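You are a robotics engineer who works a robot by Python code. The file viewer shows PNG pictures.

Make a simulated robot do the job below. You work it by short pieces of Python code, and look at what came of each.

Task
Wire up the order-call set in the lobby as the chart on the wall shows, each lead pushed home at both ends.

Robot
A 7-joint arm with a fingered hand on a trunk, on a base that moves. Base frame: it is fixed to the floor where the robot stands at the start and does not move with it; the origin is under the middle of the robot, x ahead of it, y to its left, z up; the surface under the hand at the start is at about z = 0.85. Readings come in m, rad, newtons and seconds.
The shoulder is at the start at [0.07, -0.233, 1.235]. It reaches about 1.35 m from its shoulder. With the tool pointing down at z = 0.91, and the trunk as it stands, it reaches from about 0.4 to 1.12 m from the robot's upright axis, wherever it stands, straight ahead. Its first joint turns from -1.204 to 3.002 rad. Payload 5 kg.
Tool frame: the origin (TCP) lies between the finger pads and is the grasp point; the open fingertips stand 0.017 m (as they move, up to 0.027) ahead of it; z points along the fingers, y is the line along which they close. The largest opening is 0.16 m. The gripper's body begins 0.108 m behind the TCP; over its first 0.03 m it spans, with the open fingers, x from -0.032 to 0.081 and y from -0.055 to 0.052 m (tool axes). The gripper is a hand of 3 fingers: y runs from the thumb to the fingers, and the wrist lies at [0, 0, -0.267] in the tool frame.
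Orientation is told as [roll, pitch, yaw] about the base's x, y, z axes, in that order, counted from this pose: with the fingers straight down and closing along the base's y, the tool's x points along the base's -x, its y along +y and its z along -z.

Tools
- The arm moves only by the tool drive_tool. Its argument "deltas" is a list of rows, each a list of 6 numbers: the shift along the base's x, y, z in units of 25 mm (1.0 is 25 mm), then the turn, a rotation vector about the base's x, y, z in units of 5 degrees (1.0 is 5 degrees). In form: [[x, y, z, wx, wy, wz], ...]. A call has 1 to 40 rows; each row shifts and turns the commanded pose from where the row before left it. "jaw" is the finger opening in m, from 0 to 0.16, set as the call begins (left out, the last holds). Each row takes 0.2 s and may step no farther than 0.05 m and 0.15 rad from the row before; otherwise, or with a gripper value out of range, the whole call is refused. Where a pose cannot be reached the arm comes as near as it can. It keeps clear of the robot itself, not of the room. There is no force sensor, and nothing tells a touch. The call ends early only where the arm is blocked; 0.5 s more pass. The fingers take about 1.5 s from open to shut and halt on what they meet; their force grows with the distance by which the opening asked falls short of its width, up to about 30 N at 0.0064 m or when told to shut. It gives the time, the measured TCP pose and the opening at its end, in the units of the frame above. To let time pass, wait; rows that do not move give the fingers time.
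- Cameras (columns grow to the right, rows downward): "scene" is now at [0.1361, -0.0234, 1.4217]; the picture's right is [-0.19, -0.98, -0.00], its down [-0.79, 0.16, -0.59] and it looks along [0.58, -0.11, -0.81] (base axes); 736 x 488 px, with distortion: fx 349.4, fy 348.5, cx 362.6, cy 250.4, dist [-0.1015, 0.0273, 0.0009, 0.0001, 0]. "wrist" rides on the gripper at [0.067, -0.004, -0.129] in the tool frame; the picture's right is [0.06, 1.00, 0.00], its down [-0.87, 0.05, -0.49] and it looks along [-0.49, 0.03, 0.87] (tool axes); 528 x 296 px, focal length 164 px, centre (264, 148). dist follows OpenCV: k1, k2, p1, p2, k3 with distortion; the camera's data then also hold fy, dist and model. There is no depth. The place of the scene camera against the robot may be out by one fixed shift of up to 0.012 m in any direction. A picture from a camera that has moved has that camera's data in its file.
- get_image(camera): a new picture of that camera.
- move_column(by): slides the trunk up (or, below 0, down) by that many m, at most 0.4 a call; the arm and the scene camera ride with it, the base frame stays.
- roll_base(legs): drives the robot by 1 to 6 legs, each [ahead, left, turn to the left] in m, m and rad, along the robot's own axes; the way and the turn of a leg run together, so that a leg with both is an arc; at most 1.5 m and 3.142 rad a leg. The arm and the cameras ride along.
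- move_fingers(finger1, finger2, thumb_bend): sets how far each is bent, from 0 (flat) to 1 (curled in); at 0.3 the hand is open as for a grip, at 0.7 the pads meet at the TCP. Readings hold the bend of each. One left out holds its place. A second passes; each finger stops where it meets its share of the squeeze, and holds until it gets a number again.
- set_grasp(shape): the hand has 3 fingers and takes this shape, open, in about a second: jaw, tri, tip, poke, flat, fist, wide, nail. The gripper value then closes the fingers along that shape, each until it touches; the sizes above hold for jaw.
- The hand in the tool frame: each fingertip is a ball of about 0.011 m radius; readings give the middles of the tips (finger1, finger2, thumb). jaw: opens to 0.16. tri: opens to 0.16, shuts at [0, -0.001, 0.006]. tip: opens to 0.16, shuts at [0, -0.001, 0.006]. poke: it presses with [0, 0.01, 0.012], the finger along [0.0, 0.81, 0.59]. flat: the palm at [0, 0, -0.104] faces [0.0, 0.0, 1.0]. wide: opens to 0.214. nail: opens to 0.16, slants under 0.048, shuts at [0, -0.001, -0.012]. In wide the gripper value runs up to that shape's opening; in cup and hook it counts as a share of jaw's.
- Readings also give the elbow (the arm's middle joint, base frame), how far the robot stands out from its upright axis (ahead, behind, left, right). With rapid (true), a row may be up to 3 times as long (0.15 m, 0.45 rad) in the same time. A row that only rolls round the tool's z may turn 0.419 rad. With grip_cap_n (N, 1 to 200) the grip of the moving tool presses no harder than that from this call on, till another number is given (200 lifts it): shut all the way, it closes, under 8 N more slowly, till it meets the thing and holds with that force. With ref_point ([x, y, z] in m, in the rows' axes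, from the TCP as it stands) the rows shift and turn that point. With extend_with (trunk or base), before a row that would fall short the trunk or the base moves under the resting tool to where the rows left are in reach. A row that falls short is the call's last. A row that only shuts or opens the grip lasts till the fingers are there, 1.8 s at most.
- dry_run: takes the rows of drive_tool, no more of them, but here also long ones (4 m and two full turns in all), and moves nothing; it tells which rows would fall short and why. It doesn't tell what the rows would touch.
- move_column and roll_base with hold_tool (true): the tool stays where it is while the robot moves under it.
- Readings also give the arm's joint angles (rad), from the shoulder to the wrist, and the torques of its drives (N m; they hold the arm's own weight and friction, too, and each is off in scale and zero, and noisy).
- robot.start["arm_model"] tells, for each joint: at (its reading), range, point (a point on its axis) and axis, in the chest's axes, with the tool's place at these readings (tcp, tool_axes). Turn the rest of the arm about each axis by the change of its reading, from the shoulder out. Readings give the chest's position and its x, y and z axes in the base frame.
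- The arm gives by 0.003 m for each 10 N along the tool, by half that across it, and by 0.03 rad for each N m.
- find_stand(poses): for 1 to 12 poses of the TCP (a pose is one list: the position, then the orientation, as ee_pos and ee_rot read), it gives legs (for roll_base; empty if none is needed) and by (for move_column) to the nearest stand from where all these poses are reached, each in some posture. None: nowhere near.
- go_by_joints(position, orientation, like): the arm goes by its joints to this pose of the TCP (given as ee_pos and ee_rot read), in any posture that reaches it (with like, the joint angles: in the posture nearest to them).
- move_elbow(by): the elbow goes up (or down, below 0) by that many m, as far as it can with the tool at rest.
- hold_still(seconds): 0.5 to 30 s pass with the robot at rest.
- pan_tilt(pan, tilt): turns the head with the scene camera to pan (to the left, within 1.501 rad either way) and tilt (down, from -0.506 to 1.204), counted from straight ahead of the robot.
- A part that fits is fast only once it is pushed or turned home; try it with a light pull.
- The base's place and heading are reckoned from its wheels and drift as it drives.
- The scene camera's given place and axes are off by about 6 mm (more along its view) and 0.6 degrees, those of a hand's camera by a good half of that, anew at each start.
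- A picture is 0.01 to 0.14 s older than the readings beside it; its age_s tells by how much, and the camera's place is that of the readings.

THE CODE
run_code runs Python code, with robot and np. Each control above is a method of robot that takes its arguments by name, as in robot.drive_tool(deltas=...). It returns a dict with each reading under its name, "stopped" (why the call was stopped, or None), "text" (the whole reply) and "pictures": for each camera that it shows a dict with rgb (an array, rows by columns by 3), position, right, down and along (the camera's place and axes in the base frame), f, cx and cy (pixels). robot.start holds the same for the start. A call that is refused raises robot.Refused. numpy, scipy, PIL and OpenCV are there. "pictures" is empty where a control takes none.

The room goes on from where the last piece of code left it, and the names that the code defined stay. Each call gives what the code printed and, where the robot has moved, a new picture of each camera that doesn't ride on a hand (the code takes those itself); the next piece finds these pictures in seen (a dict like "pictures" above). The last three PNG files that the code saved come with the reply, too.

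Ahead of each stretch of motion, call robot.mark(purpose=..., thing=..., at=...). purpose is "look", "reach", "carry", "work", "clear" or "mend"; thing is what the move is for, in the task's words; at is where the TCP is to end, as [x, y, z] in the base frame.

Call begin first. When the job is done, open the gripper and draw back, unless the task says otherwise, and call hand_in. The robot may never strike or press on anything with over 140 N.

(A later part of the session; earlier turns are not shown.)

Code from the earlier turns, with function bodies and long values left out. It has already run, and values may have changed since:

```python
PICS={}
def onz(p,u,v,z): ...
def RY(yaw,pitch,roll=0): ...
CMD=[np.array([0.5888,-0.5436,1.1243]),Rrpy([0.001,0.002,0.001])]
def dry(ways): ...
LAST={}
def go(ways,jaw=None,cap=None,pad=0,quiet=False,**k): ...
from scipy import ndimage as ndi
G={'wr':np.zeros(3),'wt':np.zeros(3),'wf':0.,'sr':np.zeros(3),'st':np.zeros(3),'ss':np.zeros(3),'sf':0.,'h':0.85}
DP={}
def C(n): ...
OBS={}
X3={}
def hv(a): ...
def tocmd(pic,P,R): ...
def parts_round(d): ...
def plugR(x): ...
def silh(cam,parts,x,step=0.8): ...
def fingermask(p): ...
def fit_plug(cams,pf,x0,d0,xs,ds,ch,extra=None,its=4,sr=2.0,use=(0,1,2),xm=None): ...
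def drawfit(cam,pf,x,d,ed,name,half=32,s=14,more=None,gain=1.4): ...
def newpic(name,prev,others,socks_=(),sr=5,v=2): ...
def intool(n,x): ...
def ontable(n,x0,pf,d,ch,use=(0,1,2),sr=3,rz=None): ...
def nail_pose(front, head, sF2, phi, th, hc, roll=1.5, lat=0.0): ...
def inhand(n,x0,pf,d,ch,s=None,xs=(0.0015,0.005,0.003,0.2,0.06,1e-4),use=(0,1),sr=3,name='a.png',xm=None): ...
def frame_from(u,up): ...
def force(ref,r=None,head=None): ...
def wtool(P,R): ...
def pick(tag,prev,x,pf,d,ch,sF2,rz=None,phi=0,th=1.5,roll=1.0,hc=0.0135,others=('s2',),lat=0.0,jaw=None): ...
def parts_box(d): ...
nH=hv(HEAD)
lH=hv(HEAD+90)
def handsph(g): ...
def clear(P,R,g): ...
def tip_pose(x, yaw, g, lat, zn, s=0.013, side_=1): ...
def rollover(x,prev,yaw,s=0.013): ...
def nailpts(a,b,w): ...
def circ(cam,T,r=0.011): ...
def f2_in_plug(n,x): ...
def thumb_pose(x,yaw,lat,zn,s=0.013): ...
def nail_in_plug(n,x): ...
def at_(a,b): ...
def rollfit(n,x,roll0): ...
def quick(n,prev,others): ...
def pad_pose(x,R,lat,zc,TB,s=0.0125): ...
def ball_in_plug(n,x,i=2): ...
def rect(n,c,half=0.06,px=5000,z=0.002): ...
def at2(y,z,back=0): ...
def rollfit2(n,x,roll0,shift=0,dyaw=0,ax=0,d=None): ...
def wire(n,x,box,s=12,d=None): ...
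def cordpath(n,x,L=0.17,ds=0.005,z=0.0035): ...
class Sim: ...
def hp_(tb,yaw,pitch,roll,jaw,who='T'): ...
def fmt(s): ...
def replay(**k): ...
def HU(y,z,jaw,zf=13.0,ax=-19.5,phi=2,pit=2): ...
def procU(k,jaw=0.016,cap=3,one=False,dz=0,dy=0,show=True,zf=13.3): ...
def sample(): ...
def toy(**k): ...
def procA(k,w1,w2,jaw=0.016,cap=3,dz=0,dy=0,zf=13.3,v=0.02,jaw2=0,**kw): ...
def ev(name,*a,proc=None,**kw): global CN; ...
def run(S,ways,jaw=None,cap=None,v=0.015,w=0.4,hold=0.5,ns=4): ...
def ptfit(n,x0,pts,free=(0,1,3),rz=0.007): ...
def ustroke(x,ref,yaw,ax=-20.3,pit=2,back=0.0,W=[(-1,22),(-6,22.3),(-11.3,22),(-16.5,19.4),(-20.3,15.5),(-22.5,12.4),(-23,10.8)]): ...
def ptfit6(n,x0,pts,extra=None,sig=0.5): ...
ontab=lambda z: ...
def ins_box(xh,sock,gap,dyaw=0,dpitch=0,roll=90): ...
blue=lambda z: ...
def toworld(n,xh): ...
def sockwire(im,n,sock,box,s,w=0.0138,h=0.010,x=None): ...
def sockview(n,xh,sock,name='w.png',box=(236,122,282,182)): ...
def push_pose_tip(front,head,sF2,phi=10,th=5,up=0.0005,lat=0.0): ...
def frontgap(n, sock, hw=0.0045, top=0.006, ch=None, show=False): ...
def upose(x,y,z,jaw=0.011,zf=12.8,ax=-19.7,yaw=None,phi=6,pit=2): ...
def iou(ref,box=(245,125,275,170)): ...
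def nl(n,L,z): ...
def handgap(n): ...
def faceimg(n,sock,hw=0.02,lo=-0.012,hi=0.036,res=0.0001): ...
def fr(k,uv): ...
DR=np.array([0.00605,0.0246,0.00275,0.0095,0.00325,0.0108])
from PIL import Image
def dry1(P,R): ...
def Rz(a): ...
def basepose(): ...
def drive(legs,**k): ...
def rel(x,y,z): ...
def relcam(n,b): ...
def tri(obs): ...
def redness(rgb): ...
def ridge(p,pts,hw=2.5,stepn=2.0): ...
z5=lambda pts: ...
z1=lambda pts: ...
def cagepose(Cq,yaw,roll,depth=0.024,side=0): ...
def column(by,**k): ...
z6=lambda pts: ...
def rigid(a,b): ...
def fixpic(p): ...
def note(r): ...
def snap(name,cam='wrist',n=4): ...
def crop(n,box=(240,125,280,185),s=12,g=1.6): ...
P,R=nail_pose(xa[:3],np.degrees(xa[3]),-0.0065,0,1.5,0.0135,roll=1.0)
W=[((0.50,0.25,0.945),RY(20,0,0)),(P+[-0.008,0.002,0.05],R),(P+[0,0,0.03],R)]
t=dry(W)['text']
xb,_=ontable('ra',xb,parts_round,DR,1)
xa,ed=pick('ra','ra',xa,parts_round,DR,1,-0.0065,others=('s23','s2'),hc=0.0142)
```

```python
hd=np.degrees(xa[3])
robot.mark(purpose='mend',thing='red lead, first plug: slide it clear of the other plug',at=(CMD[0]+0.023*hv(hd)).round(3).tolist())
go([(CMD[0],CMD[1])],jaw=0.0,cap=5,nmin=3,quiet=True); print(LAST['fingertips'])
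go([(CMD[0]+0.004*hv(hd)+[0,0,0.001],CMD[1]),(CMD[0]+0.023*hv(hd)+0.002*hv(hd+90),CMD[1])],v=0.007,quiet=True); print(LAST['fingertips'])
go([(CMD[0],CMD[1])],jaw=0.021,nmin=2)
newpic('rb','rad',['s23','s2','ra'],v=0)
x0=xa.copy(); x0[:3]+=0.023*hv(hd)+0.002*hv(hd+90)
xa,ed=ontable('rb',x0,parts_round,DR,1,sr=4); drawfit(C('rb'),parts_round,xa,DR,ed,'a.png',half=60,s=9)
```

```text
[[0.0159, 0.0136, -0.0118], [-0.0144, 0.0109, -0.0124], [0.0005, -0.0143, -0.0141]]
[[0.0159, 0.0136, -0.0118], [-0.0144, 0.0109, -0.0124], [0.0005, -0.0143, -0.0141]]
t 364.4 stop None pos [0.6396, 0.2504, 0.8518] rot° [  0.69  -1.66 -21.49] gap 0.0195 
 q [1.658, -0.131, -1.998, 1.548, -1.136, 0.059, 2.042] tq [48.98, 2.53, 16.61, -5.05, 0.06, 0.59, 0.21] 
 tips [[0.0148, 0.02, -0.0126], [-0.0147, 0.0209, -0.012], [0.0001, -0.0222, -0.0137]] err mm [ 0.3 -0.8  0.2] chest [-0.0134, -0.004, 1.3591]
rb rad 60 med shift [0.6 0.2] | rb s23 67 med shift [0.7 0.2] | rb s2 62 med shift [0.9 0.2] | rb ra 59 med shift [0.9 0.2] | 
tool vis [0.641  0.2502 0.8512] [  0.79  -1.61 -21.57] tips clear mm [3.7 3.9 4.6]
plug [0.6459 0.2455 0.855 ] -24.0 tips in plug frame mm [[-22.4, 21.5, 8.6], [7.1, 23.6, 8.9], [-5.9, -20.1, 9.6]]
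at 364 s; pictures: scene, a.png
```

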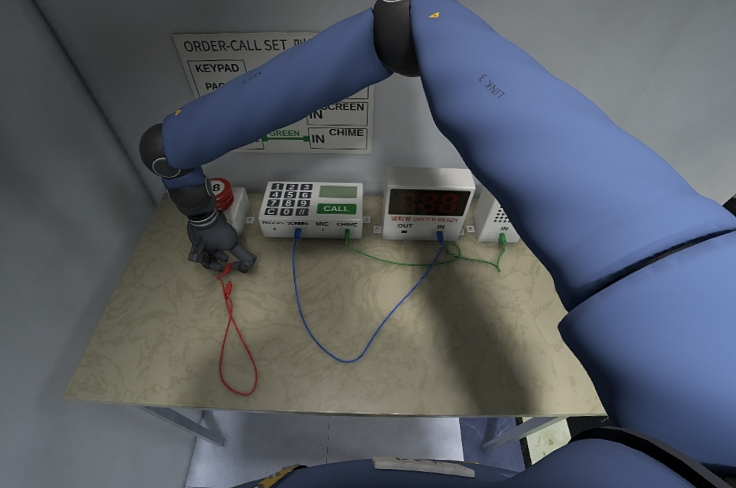

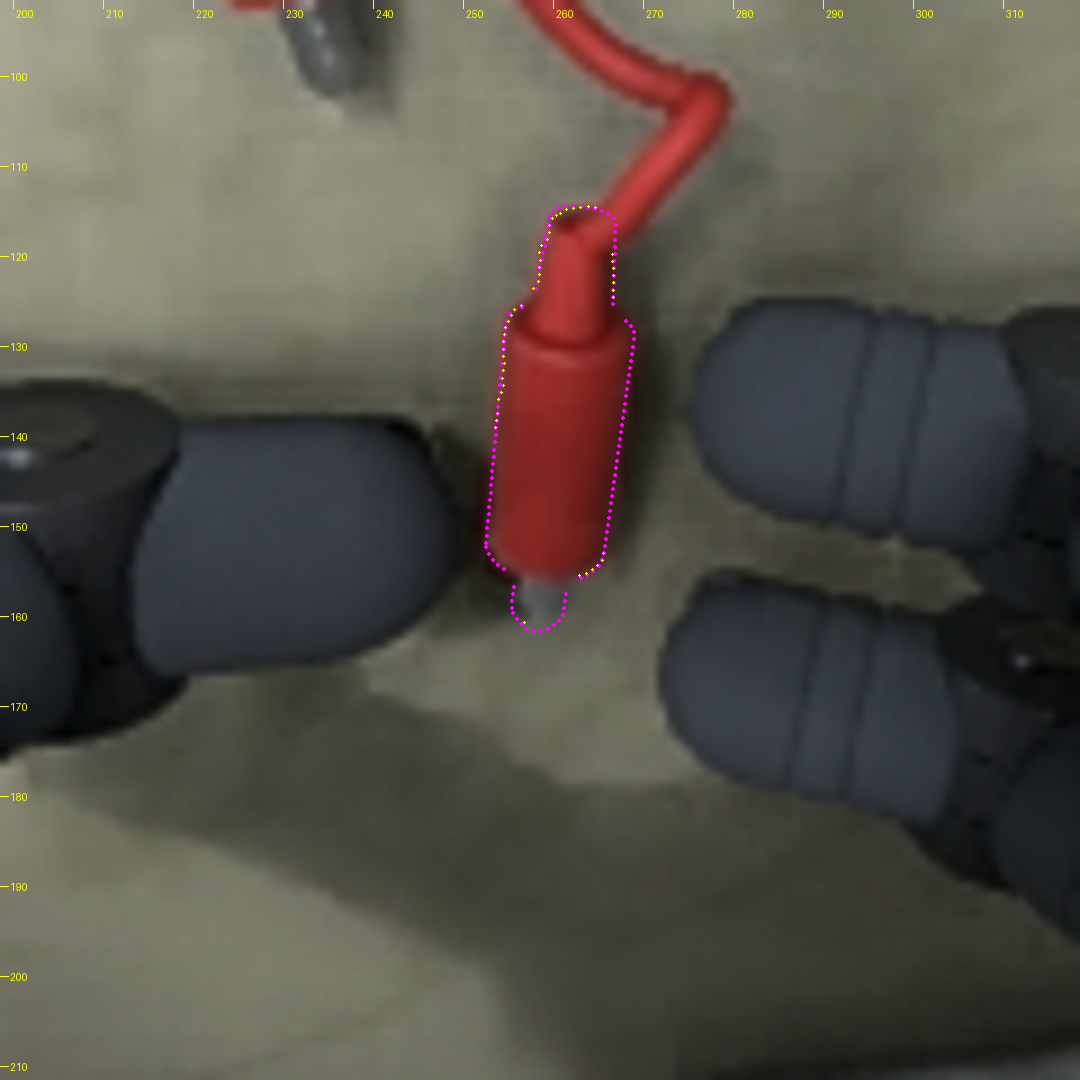

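```python
P,R=nail_pose(xa[:3],np.degrees(xa[3]),0.0070,0,1.5,0.0128,roll=1.0,lat=0.0005); Pc,Rc=tocmd('rb',P,R)
robot.mark(purpose='reach',thing='red lead, first plug',at=Pc.round(3).tolist())
tq0=LAST['joint torques']
go([(Pc+[0,0,0.001],Rc),(Pc,Rc)],v=0.005,pad=1); force(tq0)
newpic('rc','rb',['s23','s2','ra'],v=0)
xa,ed=ontable('rc',xa,parts_round,DR,1); drawfit(C('rc'),parts_round,xa,DR,ed,'a.png',half=50,s=10)
```

```text
t 365.9 stop None pos [0.6243, 0.2557, 0.8503] rot° [  0.8   -1.55 -23.67] gap 0.0195 
 q [1.646, -0.134, -1.986, 1.567, -1.147, 0.042, 2.103] tq [48.92, 1.35, 16.35, -4.87, 0.14, 0.37, 0.17] 
 tips [[0.0148, 0.02, -0.0126], [-0.0147, 0.0209, -0.012], [0.0001, -0.0222, -0.0137]] err mm [-0.5 -0.3 -0.1] chest [-0.0135, -0.0041, 1.3591]
hand pushes: forward 0.4 left 0.6 up -1.0 N
rc rb 70 med shift [-1.7 -0.4] | rc s23 73 med shift [-1.6 -0.4] | rc s2 66 med shift [-1.7 -0.5] | rc ra 78 med shift [-1.8 -0.4] | 
tool vis [0.6266 0.2542 0.8495] [  0.89  -1.37 -23.81] tips clear mm [2.1 2.2 2.9]
plug [0.6461 0.2443 0.855 ] -25.5 tips in plug frame mm [[-37.6, 19.8, 7.0], [-8.1, 21.6, 7.2], [-21.7, -21.9, 7.8]]
at 366 s; pictures: scene, a.png
```

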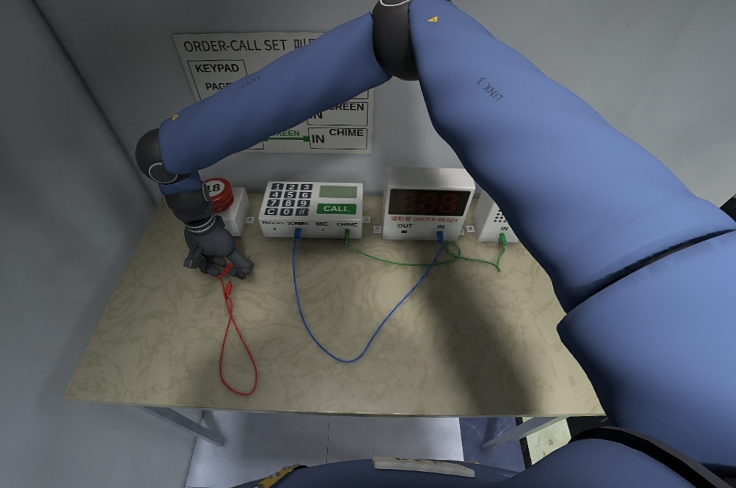

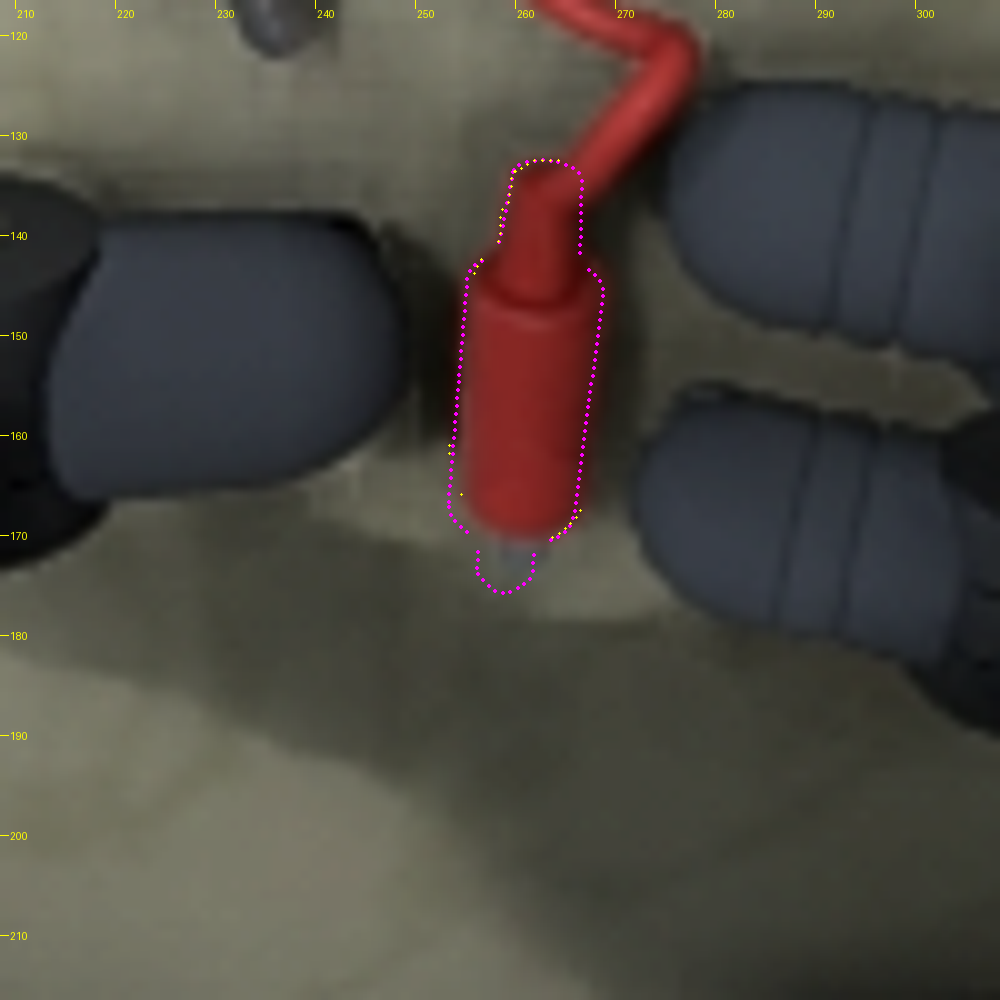

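```python
def redview(n,box=(240,120,282,185),s=14):
    a=PICS[n]['rgb'][box[1]:box[3],box[0]:box[2]].astype(float)
    d=a[...,0]-a[...,1]; d=np.clip(d/np.percentile(d,98),0,1)*255
    b=a[...,2]-a[...,1]; b=np.clip((b+20)*6,0,255)
    g=np.clip(a*2.6,0,255)
    return np.hstack([np.array(Image.fromarray(x.astype(np.uint8)).convert('RGB').resize(((box[2]-box[0])*s,(box[3]-box[1])*s),Image.BICUBIC)) for x in (g,d,b)])
Image.fromarray(redview('rc')).save('/tmp/a.png')
```

```text
at 366 s; pictures: a.png
```

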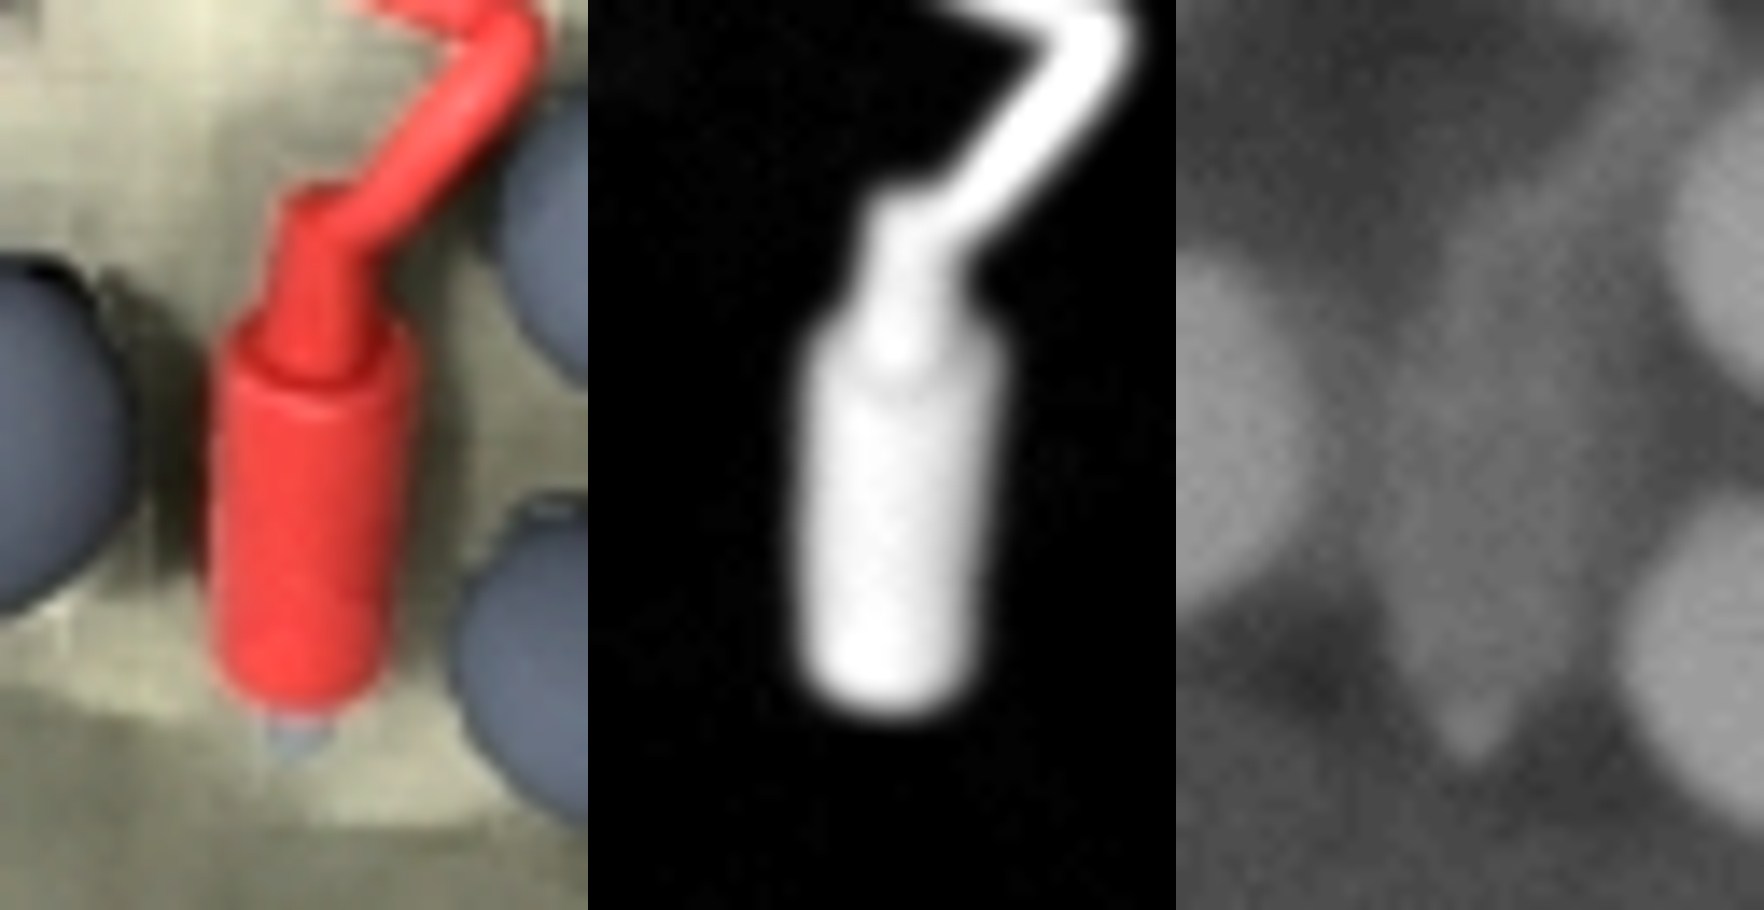

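```python
def find_edges(cam,parts,x,ch,sr=2.0,use=(0,1,2),mask=True):
    rgb=cam['rgb'].astype(float)
    if ch=='red': ims={0:rgb[...,1]-rgb[...,0],1:rgb[...,1]}; ims[2]=ims[0]
    else: ims={k:rgb[...,ch] for k in range(4)}
    fm=ndi.distance_transform_edt(~fingermask(cam)) if mask else np.full(rgb.shape[:2],9.)
    co={k:ndi.spline_filter(v) for k,v in ims.items() if k in use}; out=[]
    for k,a,b,t,q,nrm in silh(cam,parts,x):
        if k not in use: continue
        if ndi.map_coordinates(fm,[[q[1]],[q[0]]],order=1)[0]<(1.5 if ch=='red' else 2.0): continue
        s=np.arange(-sr,sr+.01,0.1); pr=ndi.map_coordinates(co[k],[q[1]+s*nrm[1],q[0]+s*nrm[0]],order=3,prefilter=False)
        d=np.gradient(pr)*10; j=d.argmax()
        if j in(0,len(s)-1) or d[j]<(9 if k==1 or ch=='red' else 14): continue
        out.append((k,a,b,t,q+s[j]*nrm,nrm))
    return out
for n,x0 in (('ra',np.r_[0.6256,0.2528,0.8552,np.radians(-21.3),0,0]),('ra',xb),('rad',np.r_[0.6256,0.2528,0.8552,np.radians(-21.3),0,0]),('rb',xa),('rc',xa)):
    x,d,ED,sd=fit_plug([C(n)],parts_round,x0,DR,[0.005]*3+[0.1,0.003,1e-4],[0.001,0.002,1e-5,1e-5,0.001,0.002],'red',extra=lambda z:[(z[2]-G['h']-0.006)/0.0001],use=(0,2),sr=3,its=5)
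    print(n,x[:3],round(np.degrees(x[3]),1),np.round(d*1e3,2),len(ED[0]))
drawfit(C('rc'),parts_round,x,d,ED[0],'a.png',half=36,s=13,gain=2.2)
```

```text
ra [0.6257 0.253  0.855 ] -21.0 [ 5.82 24.61  2.75  9.5   3.02  9.83] 92
ra [0.5847 0.2471 0.855 ] -4.0 [ 5.63 25.45  2.75  9.5   2.83 10.45] 116
rad [0.6257 0.2531 0.855 ] -20.9 [ 5.92 24.76  2.75  9.5   2.97  9.52] 102
rb [0.6456 0.2457 0.855 ] -23.3 [ 5.94 24.56  2.75  9.5   2.99 10.09] 105
rc [0.6452 0.2457 0.855 ] -23.8 [ 6.   23.77  2.75  9.5   3.19  9.75] 93
at 366 s; pictures: a.png
```

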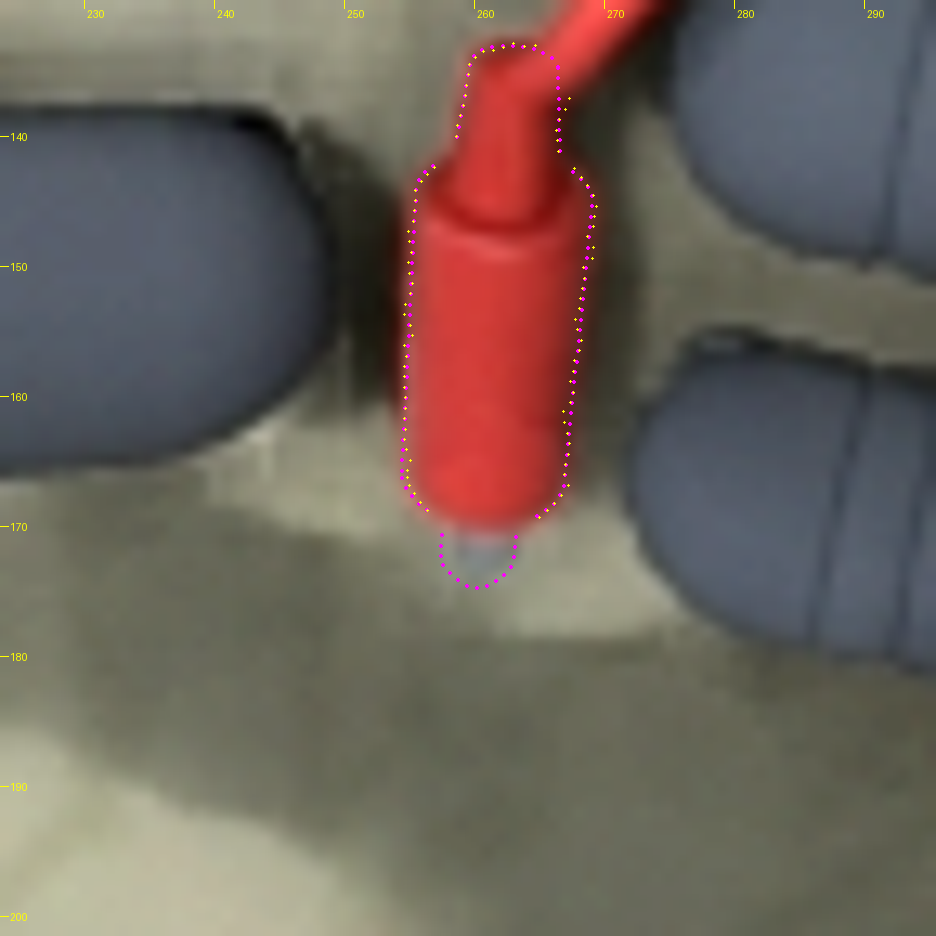

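```python
DRr=np.array([0.00592,0.0245,0.00275,0.0095,0.003,0.0098])
xa,_=ontable('rc',x,parts_round,DRr,'red',use=(0,2),rz=0.006)
tq0=LAST['joint torques']
go([(CMD[0]-[0,0,0.001],CMD[1])],nmin=1,quiet=True); force(tq0); print(LAST['ee_pos'])
go([(CMD[0],CMD[1])],jaw=0.0,cap=6,nmin=3,quiet=True); print(LAST['fingertips'],LAST['ee_pos'])
snap('rd',n=2); DP['rd']=DP['rc'].copy()
robot.mark(purpose='carry',thing='red lead, first plug to keypad PAGERS',at=[0.675,0.145,0.88])
go([(CMD[0]+[0,0,0.016],CMD[1])],v=0.008,ease=False,quiet=True)
go([(CMD[0]+[0,0,0.016],CMD[1])],jaw=0.0,cap=12,nmin=3,ease=False,pad=1)
snap('re',n=3); DP['re']=DP['rc'].copy(); snap('s25','scene',2); DP['s25']=DP['s24'].copy()
xpre=intool('rc',xa); print('pre',np.round(xpre[:3]*1e3,1),plugR(xpre)[:,0])
xd=inhand('rd',xpre,parts_round,DRr,'red',xs=(0.001,0.005,0.001,0.2,0.03,1e-4),use=(0,2),name='b.png')
xh=inhand('re',xd,parts_round,DRr,'red',xs=(0.0007,0.005,0.002,0.2,0.06,1e-4),use=(0,2),s='s25')
```

```text
plug [0.6457 0.2455 0.855 ] -23.6 tips in plug frame mm [[-36.1, 20.1, 7.0], [-6.5, 20.9, 7.2], [-21.5, -22.1, 7.9]]
hand pushes: forward -0.7 left -0.3 up 1.0 N
[0.6243, 0.2557, 0.8504]
[[0.0156, 0.0057, -0.0108], [-0.0149, 0.0154, -0.0122], [0.0001, -0.0203, -0.013]] [0.6243, 0.2556, 0.8499]
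t 370.1 stop None pos [0.6258, 0.2552, 0.8824] rot° [  0.8   -1.55 -23.67] gap 0.0028 
 q [1.686, -0.126, -1.96, 1.59, -1.168, 0.072, 2.115] tq [48.04, 3.15, 16.17, -4.49, 0.07, 0.45, 0.26] 
 tips [[0.015, 0.0072, -0.0113], [-0.0147, 0.0135, -0.0122], [0.0006, -0.0168, -0.0135]] err mm [ 1.  -0.8  1. ] chest [-0.0131, -0.0033, 1.3584]
pre [-21.1  -0.1  -4.9] [-0.9997  0.0025  0.0261]
in hand mm [-20.5   0.1  -4.9] dir [-0.972  0.233  0.011] sd [0.49 0.16 0.7 ] [0.4 1.4] edges [45]
in hand mm [-19.8  -0.   -6.1] dir [-0.987  0.159  0.037] sd [0.42 0.16 0.67] [0.4 1.5] edges [33, 7]
at 370 s; pictures: scene, b.png, a.png
```

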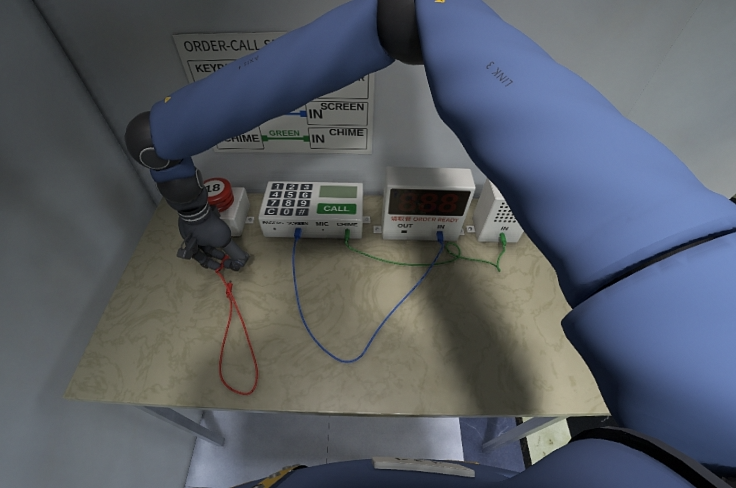

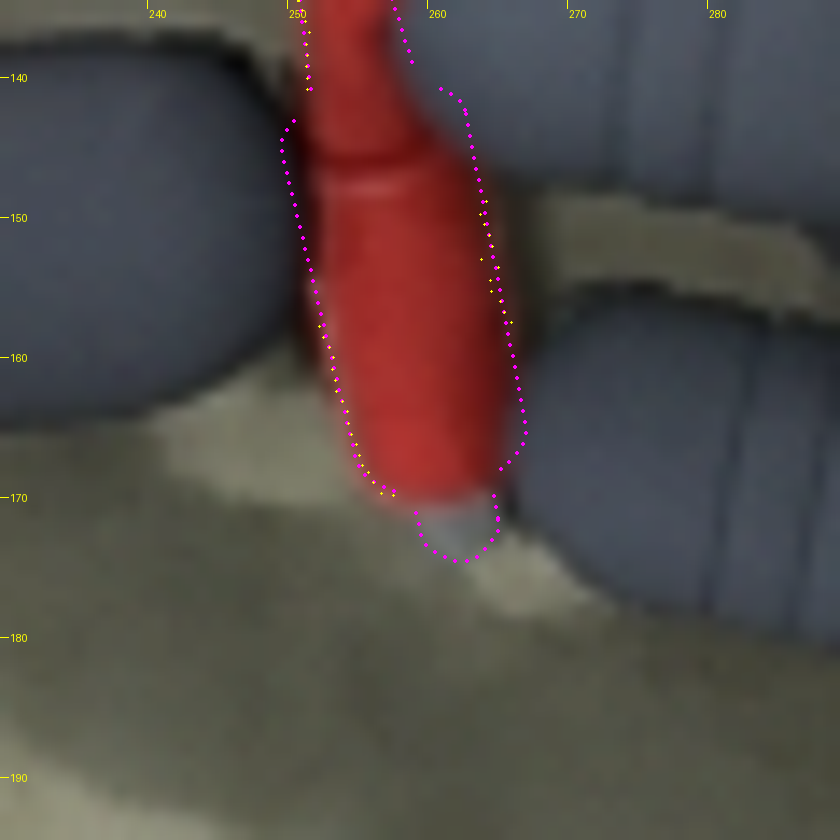

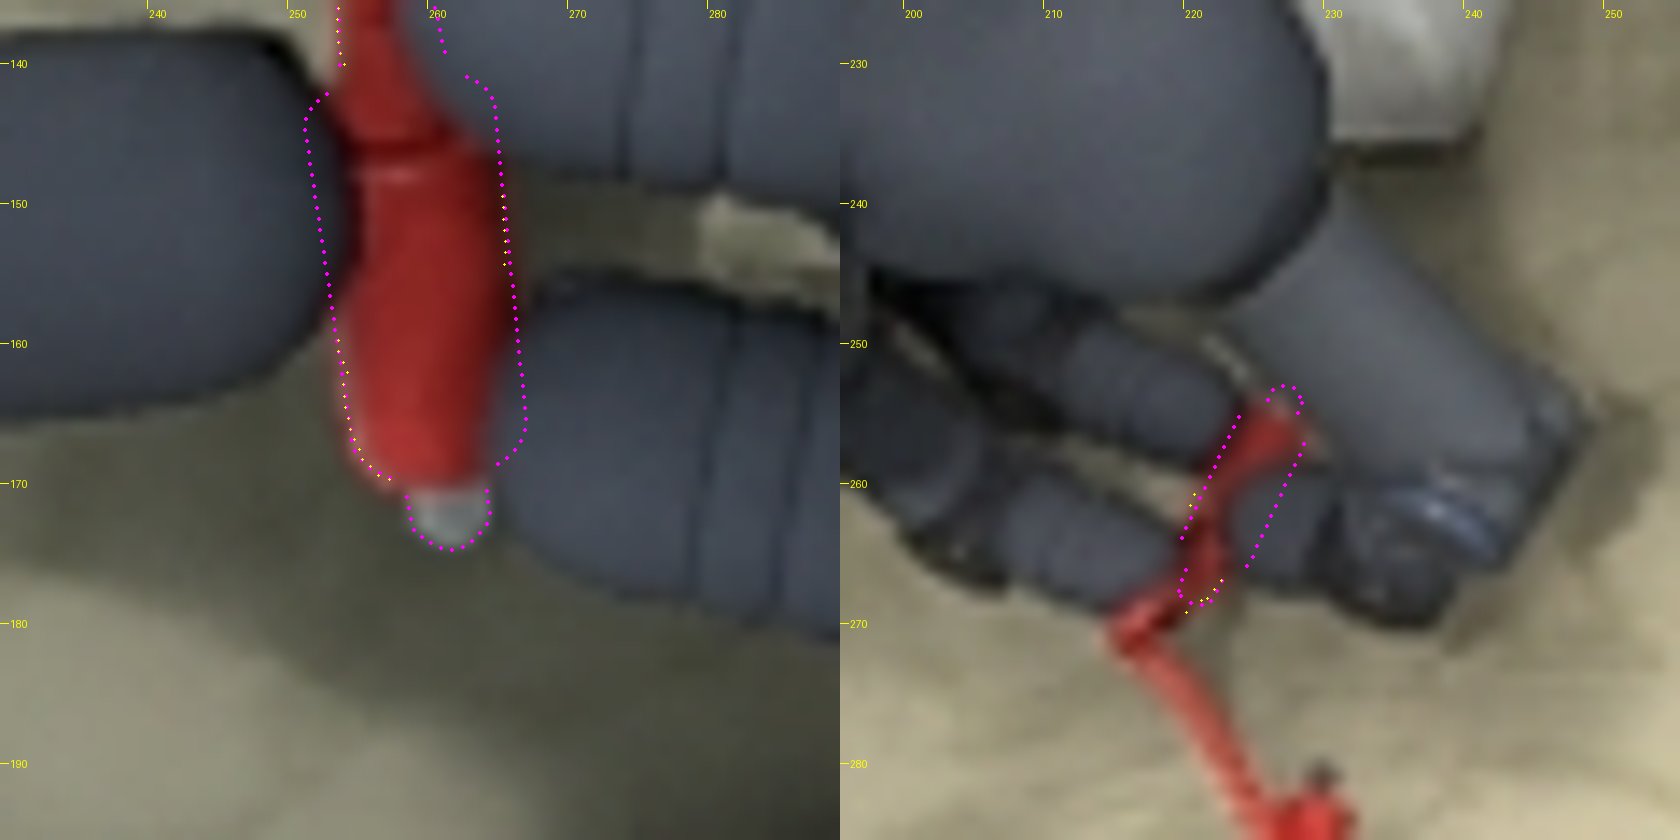

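```python
robot.mark(purpose='mend',thing='red lead, first plug: grip anew, square and farther back',at=[0.624,0.256,0.850])
go([(CMD[0]-[0,0,0.024],CMD[1]),(CMD[0]-[0,0,0.0315],CMD[1])],v=0.009,quiet=True)
go([(CMD[0],CMD[1])],jaw=0.017,nmin=2)
newpic('rf','rc',['s23','s2','ra'],v=0)
x0=xa.copy(); x0[3]+=0.07
xa,ed=ontable('rf',x0,parts_round,DRr,'red',use=(0,2),rz=0.006,sr=4); drawfit(C('rf'),parts_round,xa,DRr,ed,'a.png',half=50,s=10,gain=2)
```

```text
t 372.8 stop None pos [0.6256, 0.2547, 0.8495] rot° [  0.8   -1.55 -23.67] gap 0.0169 
 q [1.644, -0.134, -1.984, 1.566, -1.15, 0.04, 2.1] tq [47.72, 1.25, 17.23, -4.23, 0.07, 0.44, 0.22] 
 tips [[0.0151, 0.0194, -0.0111], [-0.0151, 0.0186, -0.0109], [-0.0005, -0.0209, -0.0131]] err mm [ 0.8 -1.3 -0.4] chest [-0.0131, -0.0033, 1.3584]
rf rc 98 med shift [ 2.4 -0.1] | rf s23 69 med shift [2.6 0. ] | rf s2 62 med shift [2.6 0. ] | rf ra 77 med shift [ 2.4 -0. ] | 
tool vis [0.6266 0.2551 0.8486] [  0.88  -1.38 -23.78] tips clear mm [-0.3  0.2  1.4]
plug [0.6461 0.2476 0.855 ] -16.8 tips in plug frame mm [[-33.7, 22.5, 4.6], [-3.9, 18.0, 5.2], [-23.2, -19.5, 6.4]]
at 373 s; pictures: scene, a.png
```

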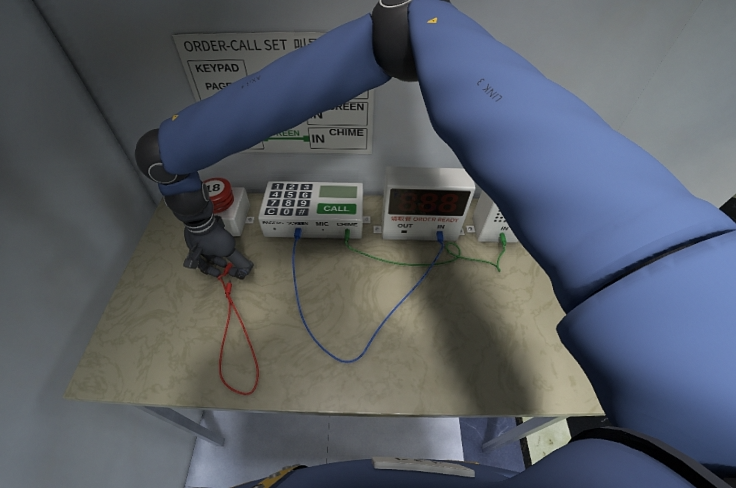

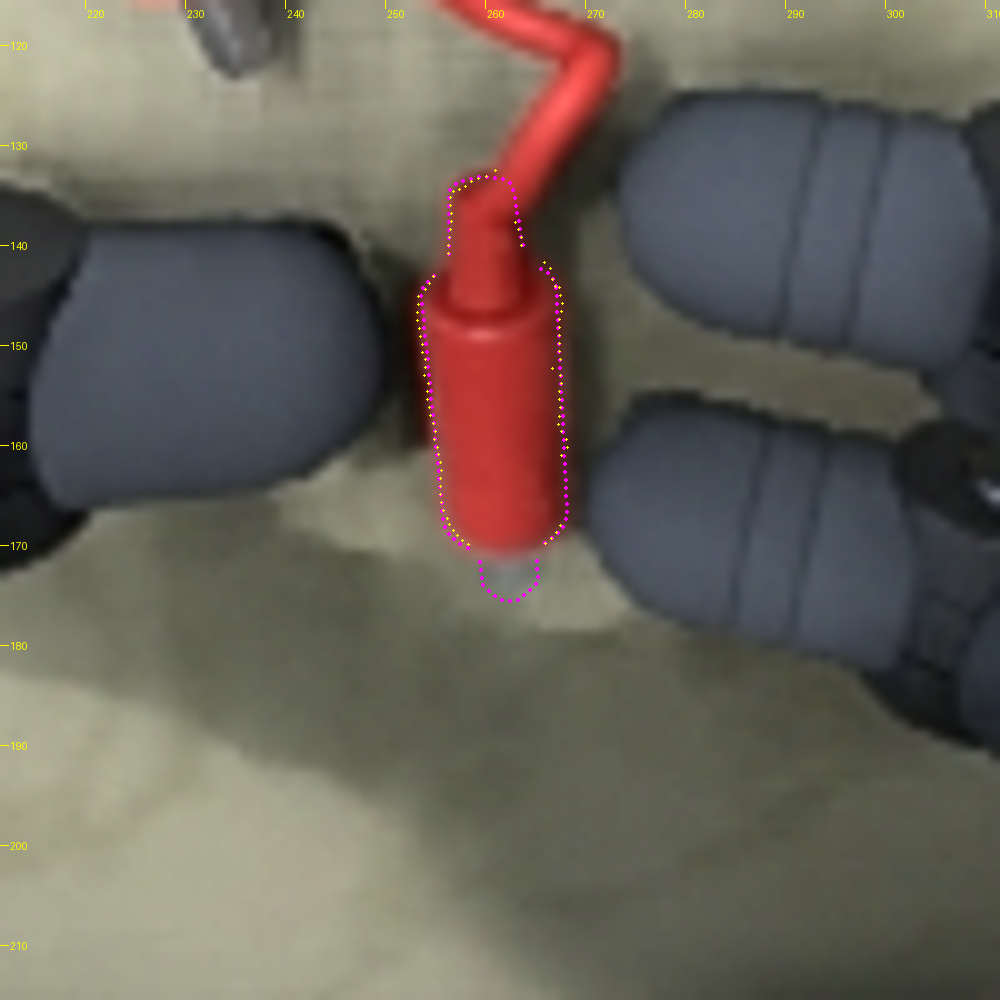

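```python
P,R=nail_pose(xa[:3],np.degrees(xa[3]),0.0071,5,1.5,0.0118,roll=1.0,lat=0.0008); Pc,Rc=tocmd('rf',P,R); print(Pc-CMD[0]); Pc[2]=CMD[0][2]
tq0=LAST['joint torques']
go([(Pc,Rc)],v=0.004,w=0.07,pad=1); force(tq0)
newpic('rg','rf',['s23','s2','ra'],v=0)
xa,ed=ontable('rg',xa,parts_round,DRr,'red',use=(0,2),rz=0.006,sr=3); drawfit(C('rg'),parts_round,xa,DRr,ed,'a.png',half=50,s=10,gain=2)
```

```text
[-0.0009 -0.001   0.    ]
t 374.5 stop None pos [0.6245, 0.2542, 0.8487] rot° [  0.92  -1.78 -11.63] gap 0.017 
 q [1.676, -0.14, -2.016, 1.583, -1.107, 0.058, 1.915] tq [45.99, 2.28, 15.98, -4.22, 0.07, 0.43, 0.21] 
 tips [[0.0151, 0.0188, -0.0124], [-0.0151, 0.0186, -0.0109], [-0.0005, -0.0209, -0.0131]] err mm [ 0.7 -0.8 -1.2] chest [-0.013, -0.0041, 1.3556]
hand pushes: forward 0.3 left -0.1 up -3.0 N
rg rf 58 med shift [-1.   0.5] | rg s23 70 med shift [-1.1  0.6] | rg s2 65 med shift [-1.1  0.5] | rg ra 64 med shift [-1.1  0.6] | 
tool vis [0.6258 0.254  0.8486] [  0.99  -1.73 -11.82] tips clear mm [0.9 0.3 1.4]
plug [0.6457 0.2479 0.855 ] -16.6 tips in plug frame mm [[-37.9, 17.3, 5.8], [-7.7, 19.7, 5.3], [-19.0, -21.0, 6.3]]
at 375 s; pictures: scene, a.png
```

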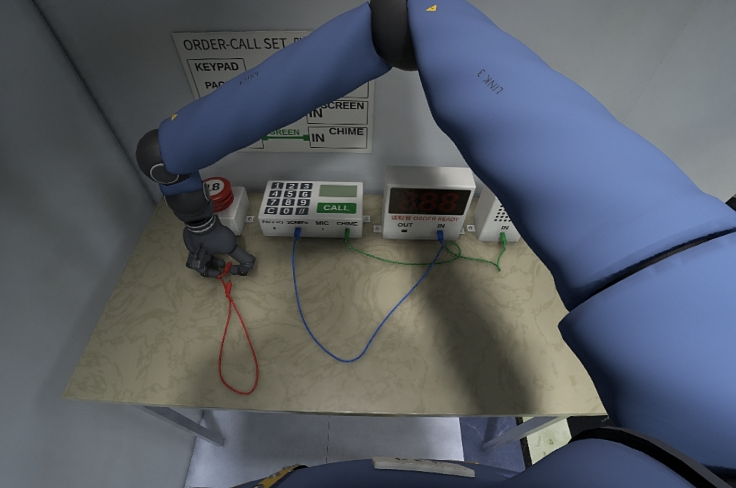

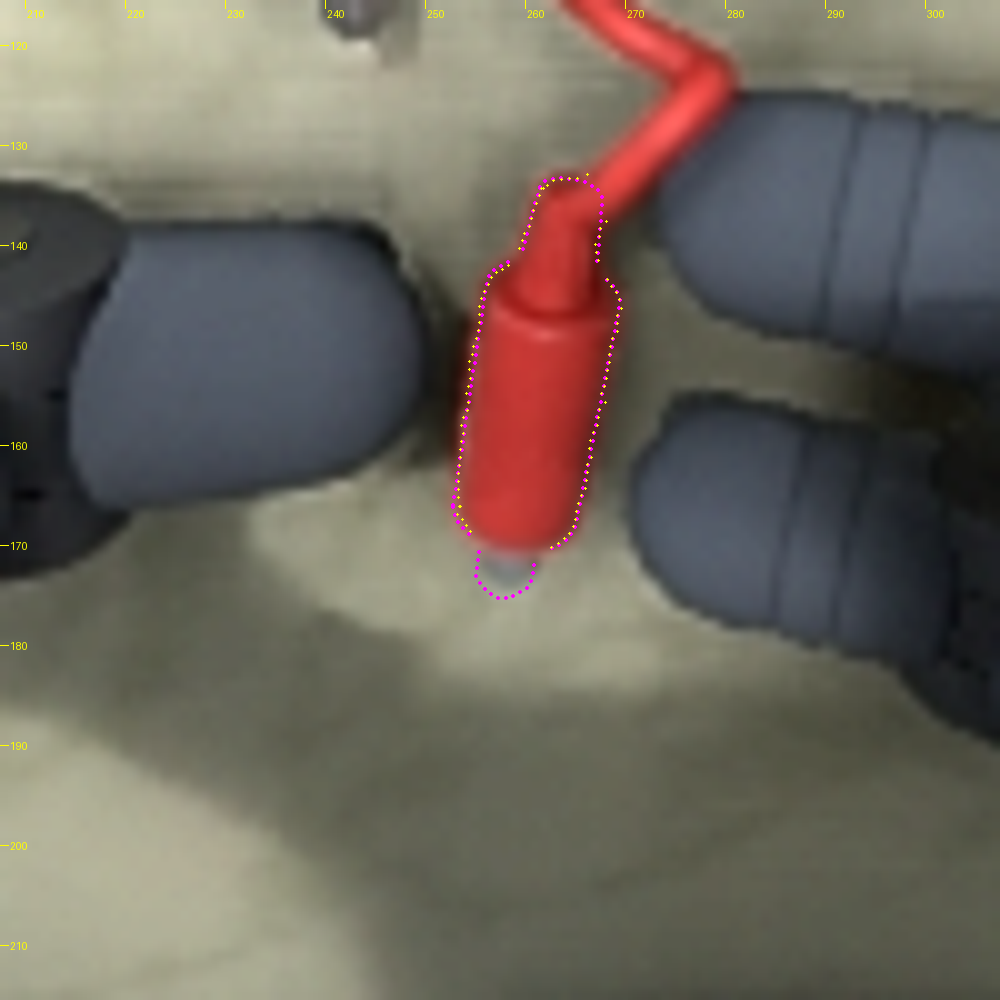

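```python
go([(CMD[0]-0.0007*hv(-16),CMD[1])],jaw=0.005,cap=10,nmin=3)
snap('rh',n=3); DP['rh']=DP['rg'].copy()
xpre=intool('rg',xa); print('pre',np.round(xpre[:3]*1e3,1),plugR(xpre)[:,0])
def axial(n,xh):
    print('tips in plug frame',np.round((PICS[n]['tips']-xh[:3])@frame_from(plugR(xh)[:,0],np.array([0,0,-1.]))*1e3,1).tolist())
xd=inhand('rh',xpre,parts_round,DRr,'red',xs=(0.002,0.005,0.0005,0.2,0.03,1e-4),use=(0,2),name='b.png'); axial('rh',xd)
```

```text
t 376.3 stop None pos [0.6242, 0.2556, 0.8489] rot° [  0.92  -1.89 -11.75] gap 0.0062 
 q [1.676, -0.141, -2.016, 1.585, -1.107, 0.058, 1.918] tq [47.71, 2.07, 15.99, -5.49, 0.16, 0.54, 0.26] 
 tips [[0.0145, 0.0135, -0.0117], [-0.0149, 0.0135, -0.0126], [-0.0003, -0.0147, -0.0148]] err mm [ 1.   0.4 -1. ] chest [-0.0131, -0.004, 1.3556]
pre [-21.   -1.7  -5.8] [-0.9959 -0.0846  0.0317]
in hand mm [-21.1  -1.9  -5.6] dir [-0.998 -0.057  0.038] sd [0.42 0.15 0.46] [0.4 1.4] edges [34]
tips in plug frame [[-36.6, 13.4, 4.7], [-7.3, 15.0, 6.7], [-20.4, -13.9, 8.4]]
at 376 s; pictures: scene, b.png
```

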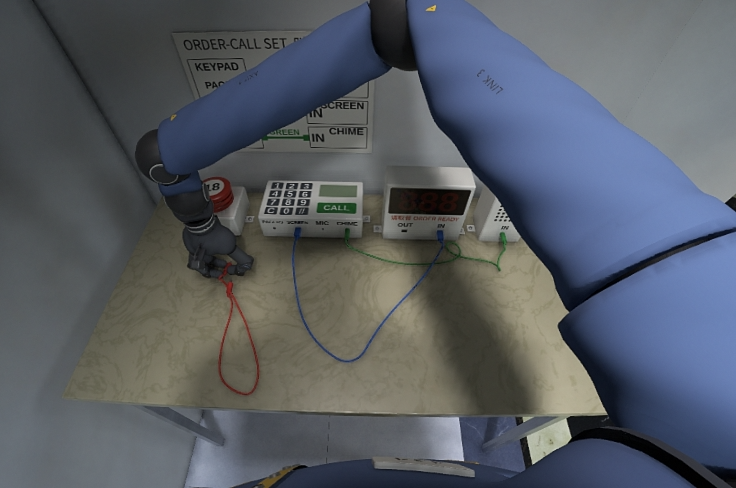

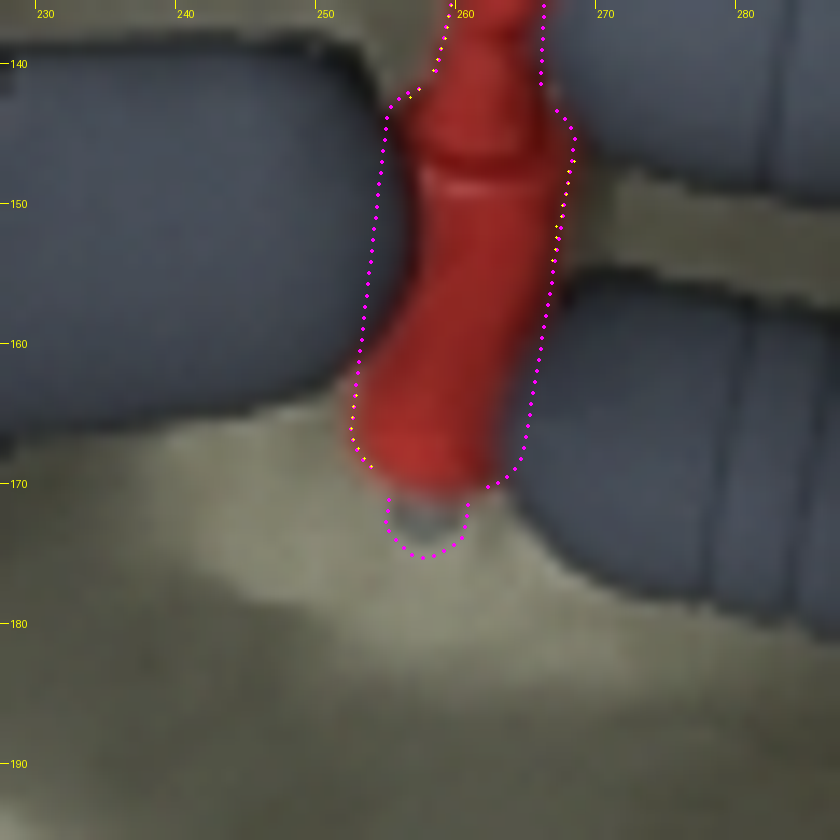

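```python
go([(CMD[0],CMD[1])],jaw=0.0018,cap=14,nmin=2,quiet=True); print(LAST['fingertips'],LAST['finger_gap'])
snap('ri',n=2); DP['ri']=DP['rg'].copy()
robot.mark(purpose='carry',thing='red lead, first plug to keypad PAGERS',at=[0.675,0.145,0.88])
go([(CMD[0]+[0,0,0.032],CMD[1])],v=0.008,pad=1)
snap('rj',n=3); DP['rj']=DP['rg'].copy(); snap('s25','scene',2); DP['s25']=DP['s24'].copy()
xd=inhand('ri',xd,parts_round,DRr,'red',xs=(0.001,0.005,0.0005,0.2,0.03,1e-4),use=(0,2),name='b.png'); axial('ri',xd)
xh=inhand('rj',xd,parts_round,DRr,'red',xs=(0.0007,0.005,0.002,0.2,0.06,1e-4),use=(0,2),s='s25'); axial('rj',xh)
```

```text
[[0.0141, 0.0115, -0.0122], [-0.0144, 0.0117, -0.0124], [0.0002, -0.0141, -0.0134]] 0.005
t 378.8 stop None pos [0.624, 0.2545, 0.8823] rot° [  0.92  -1.89 -11.75] gap 0.0043 
 q [1.717, -0.131, -1.988, 1.611, -1.127, 0.087, 1.93] tq [48.79, 4.97, 16.02, -4.62, -0.16, 0.55, 0.2] 
 tips [[0.0141, 0.0115, -0.0122], [-0.0147, 0.0129, -0.0122], [0.0002, -0.0141, -0.0134]] err mm [ 0.8 -0.7  0.4] chest [-0.0137, -0.0037, 1.3542]
in hand mm [-20.8  -2.   -5.5] dir [-0.998 -0.053  0.041] sd [0.39 0.15 0.45] [0.4 1.4] edges [33]
tips in plug frame [[-35.8, 11.6, 5.2], [-7.4, 13.3, 6.6], [-20.6, -13.2, 7.1]]
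in hand mm [-20.1  -1.9  -6.1] dir [-0.995 -0.051  0.082] sd [0.41 0.17 0.64] [0.4 1.4] edges [31, 9]
tips in plug frame [[-35.2, 11.6, 3.2], [-6.6, 14.5, 5.6], [-20.1, -13.2, 5.6]]
at 379 s; pictures: scene, b.png, a.png
```

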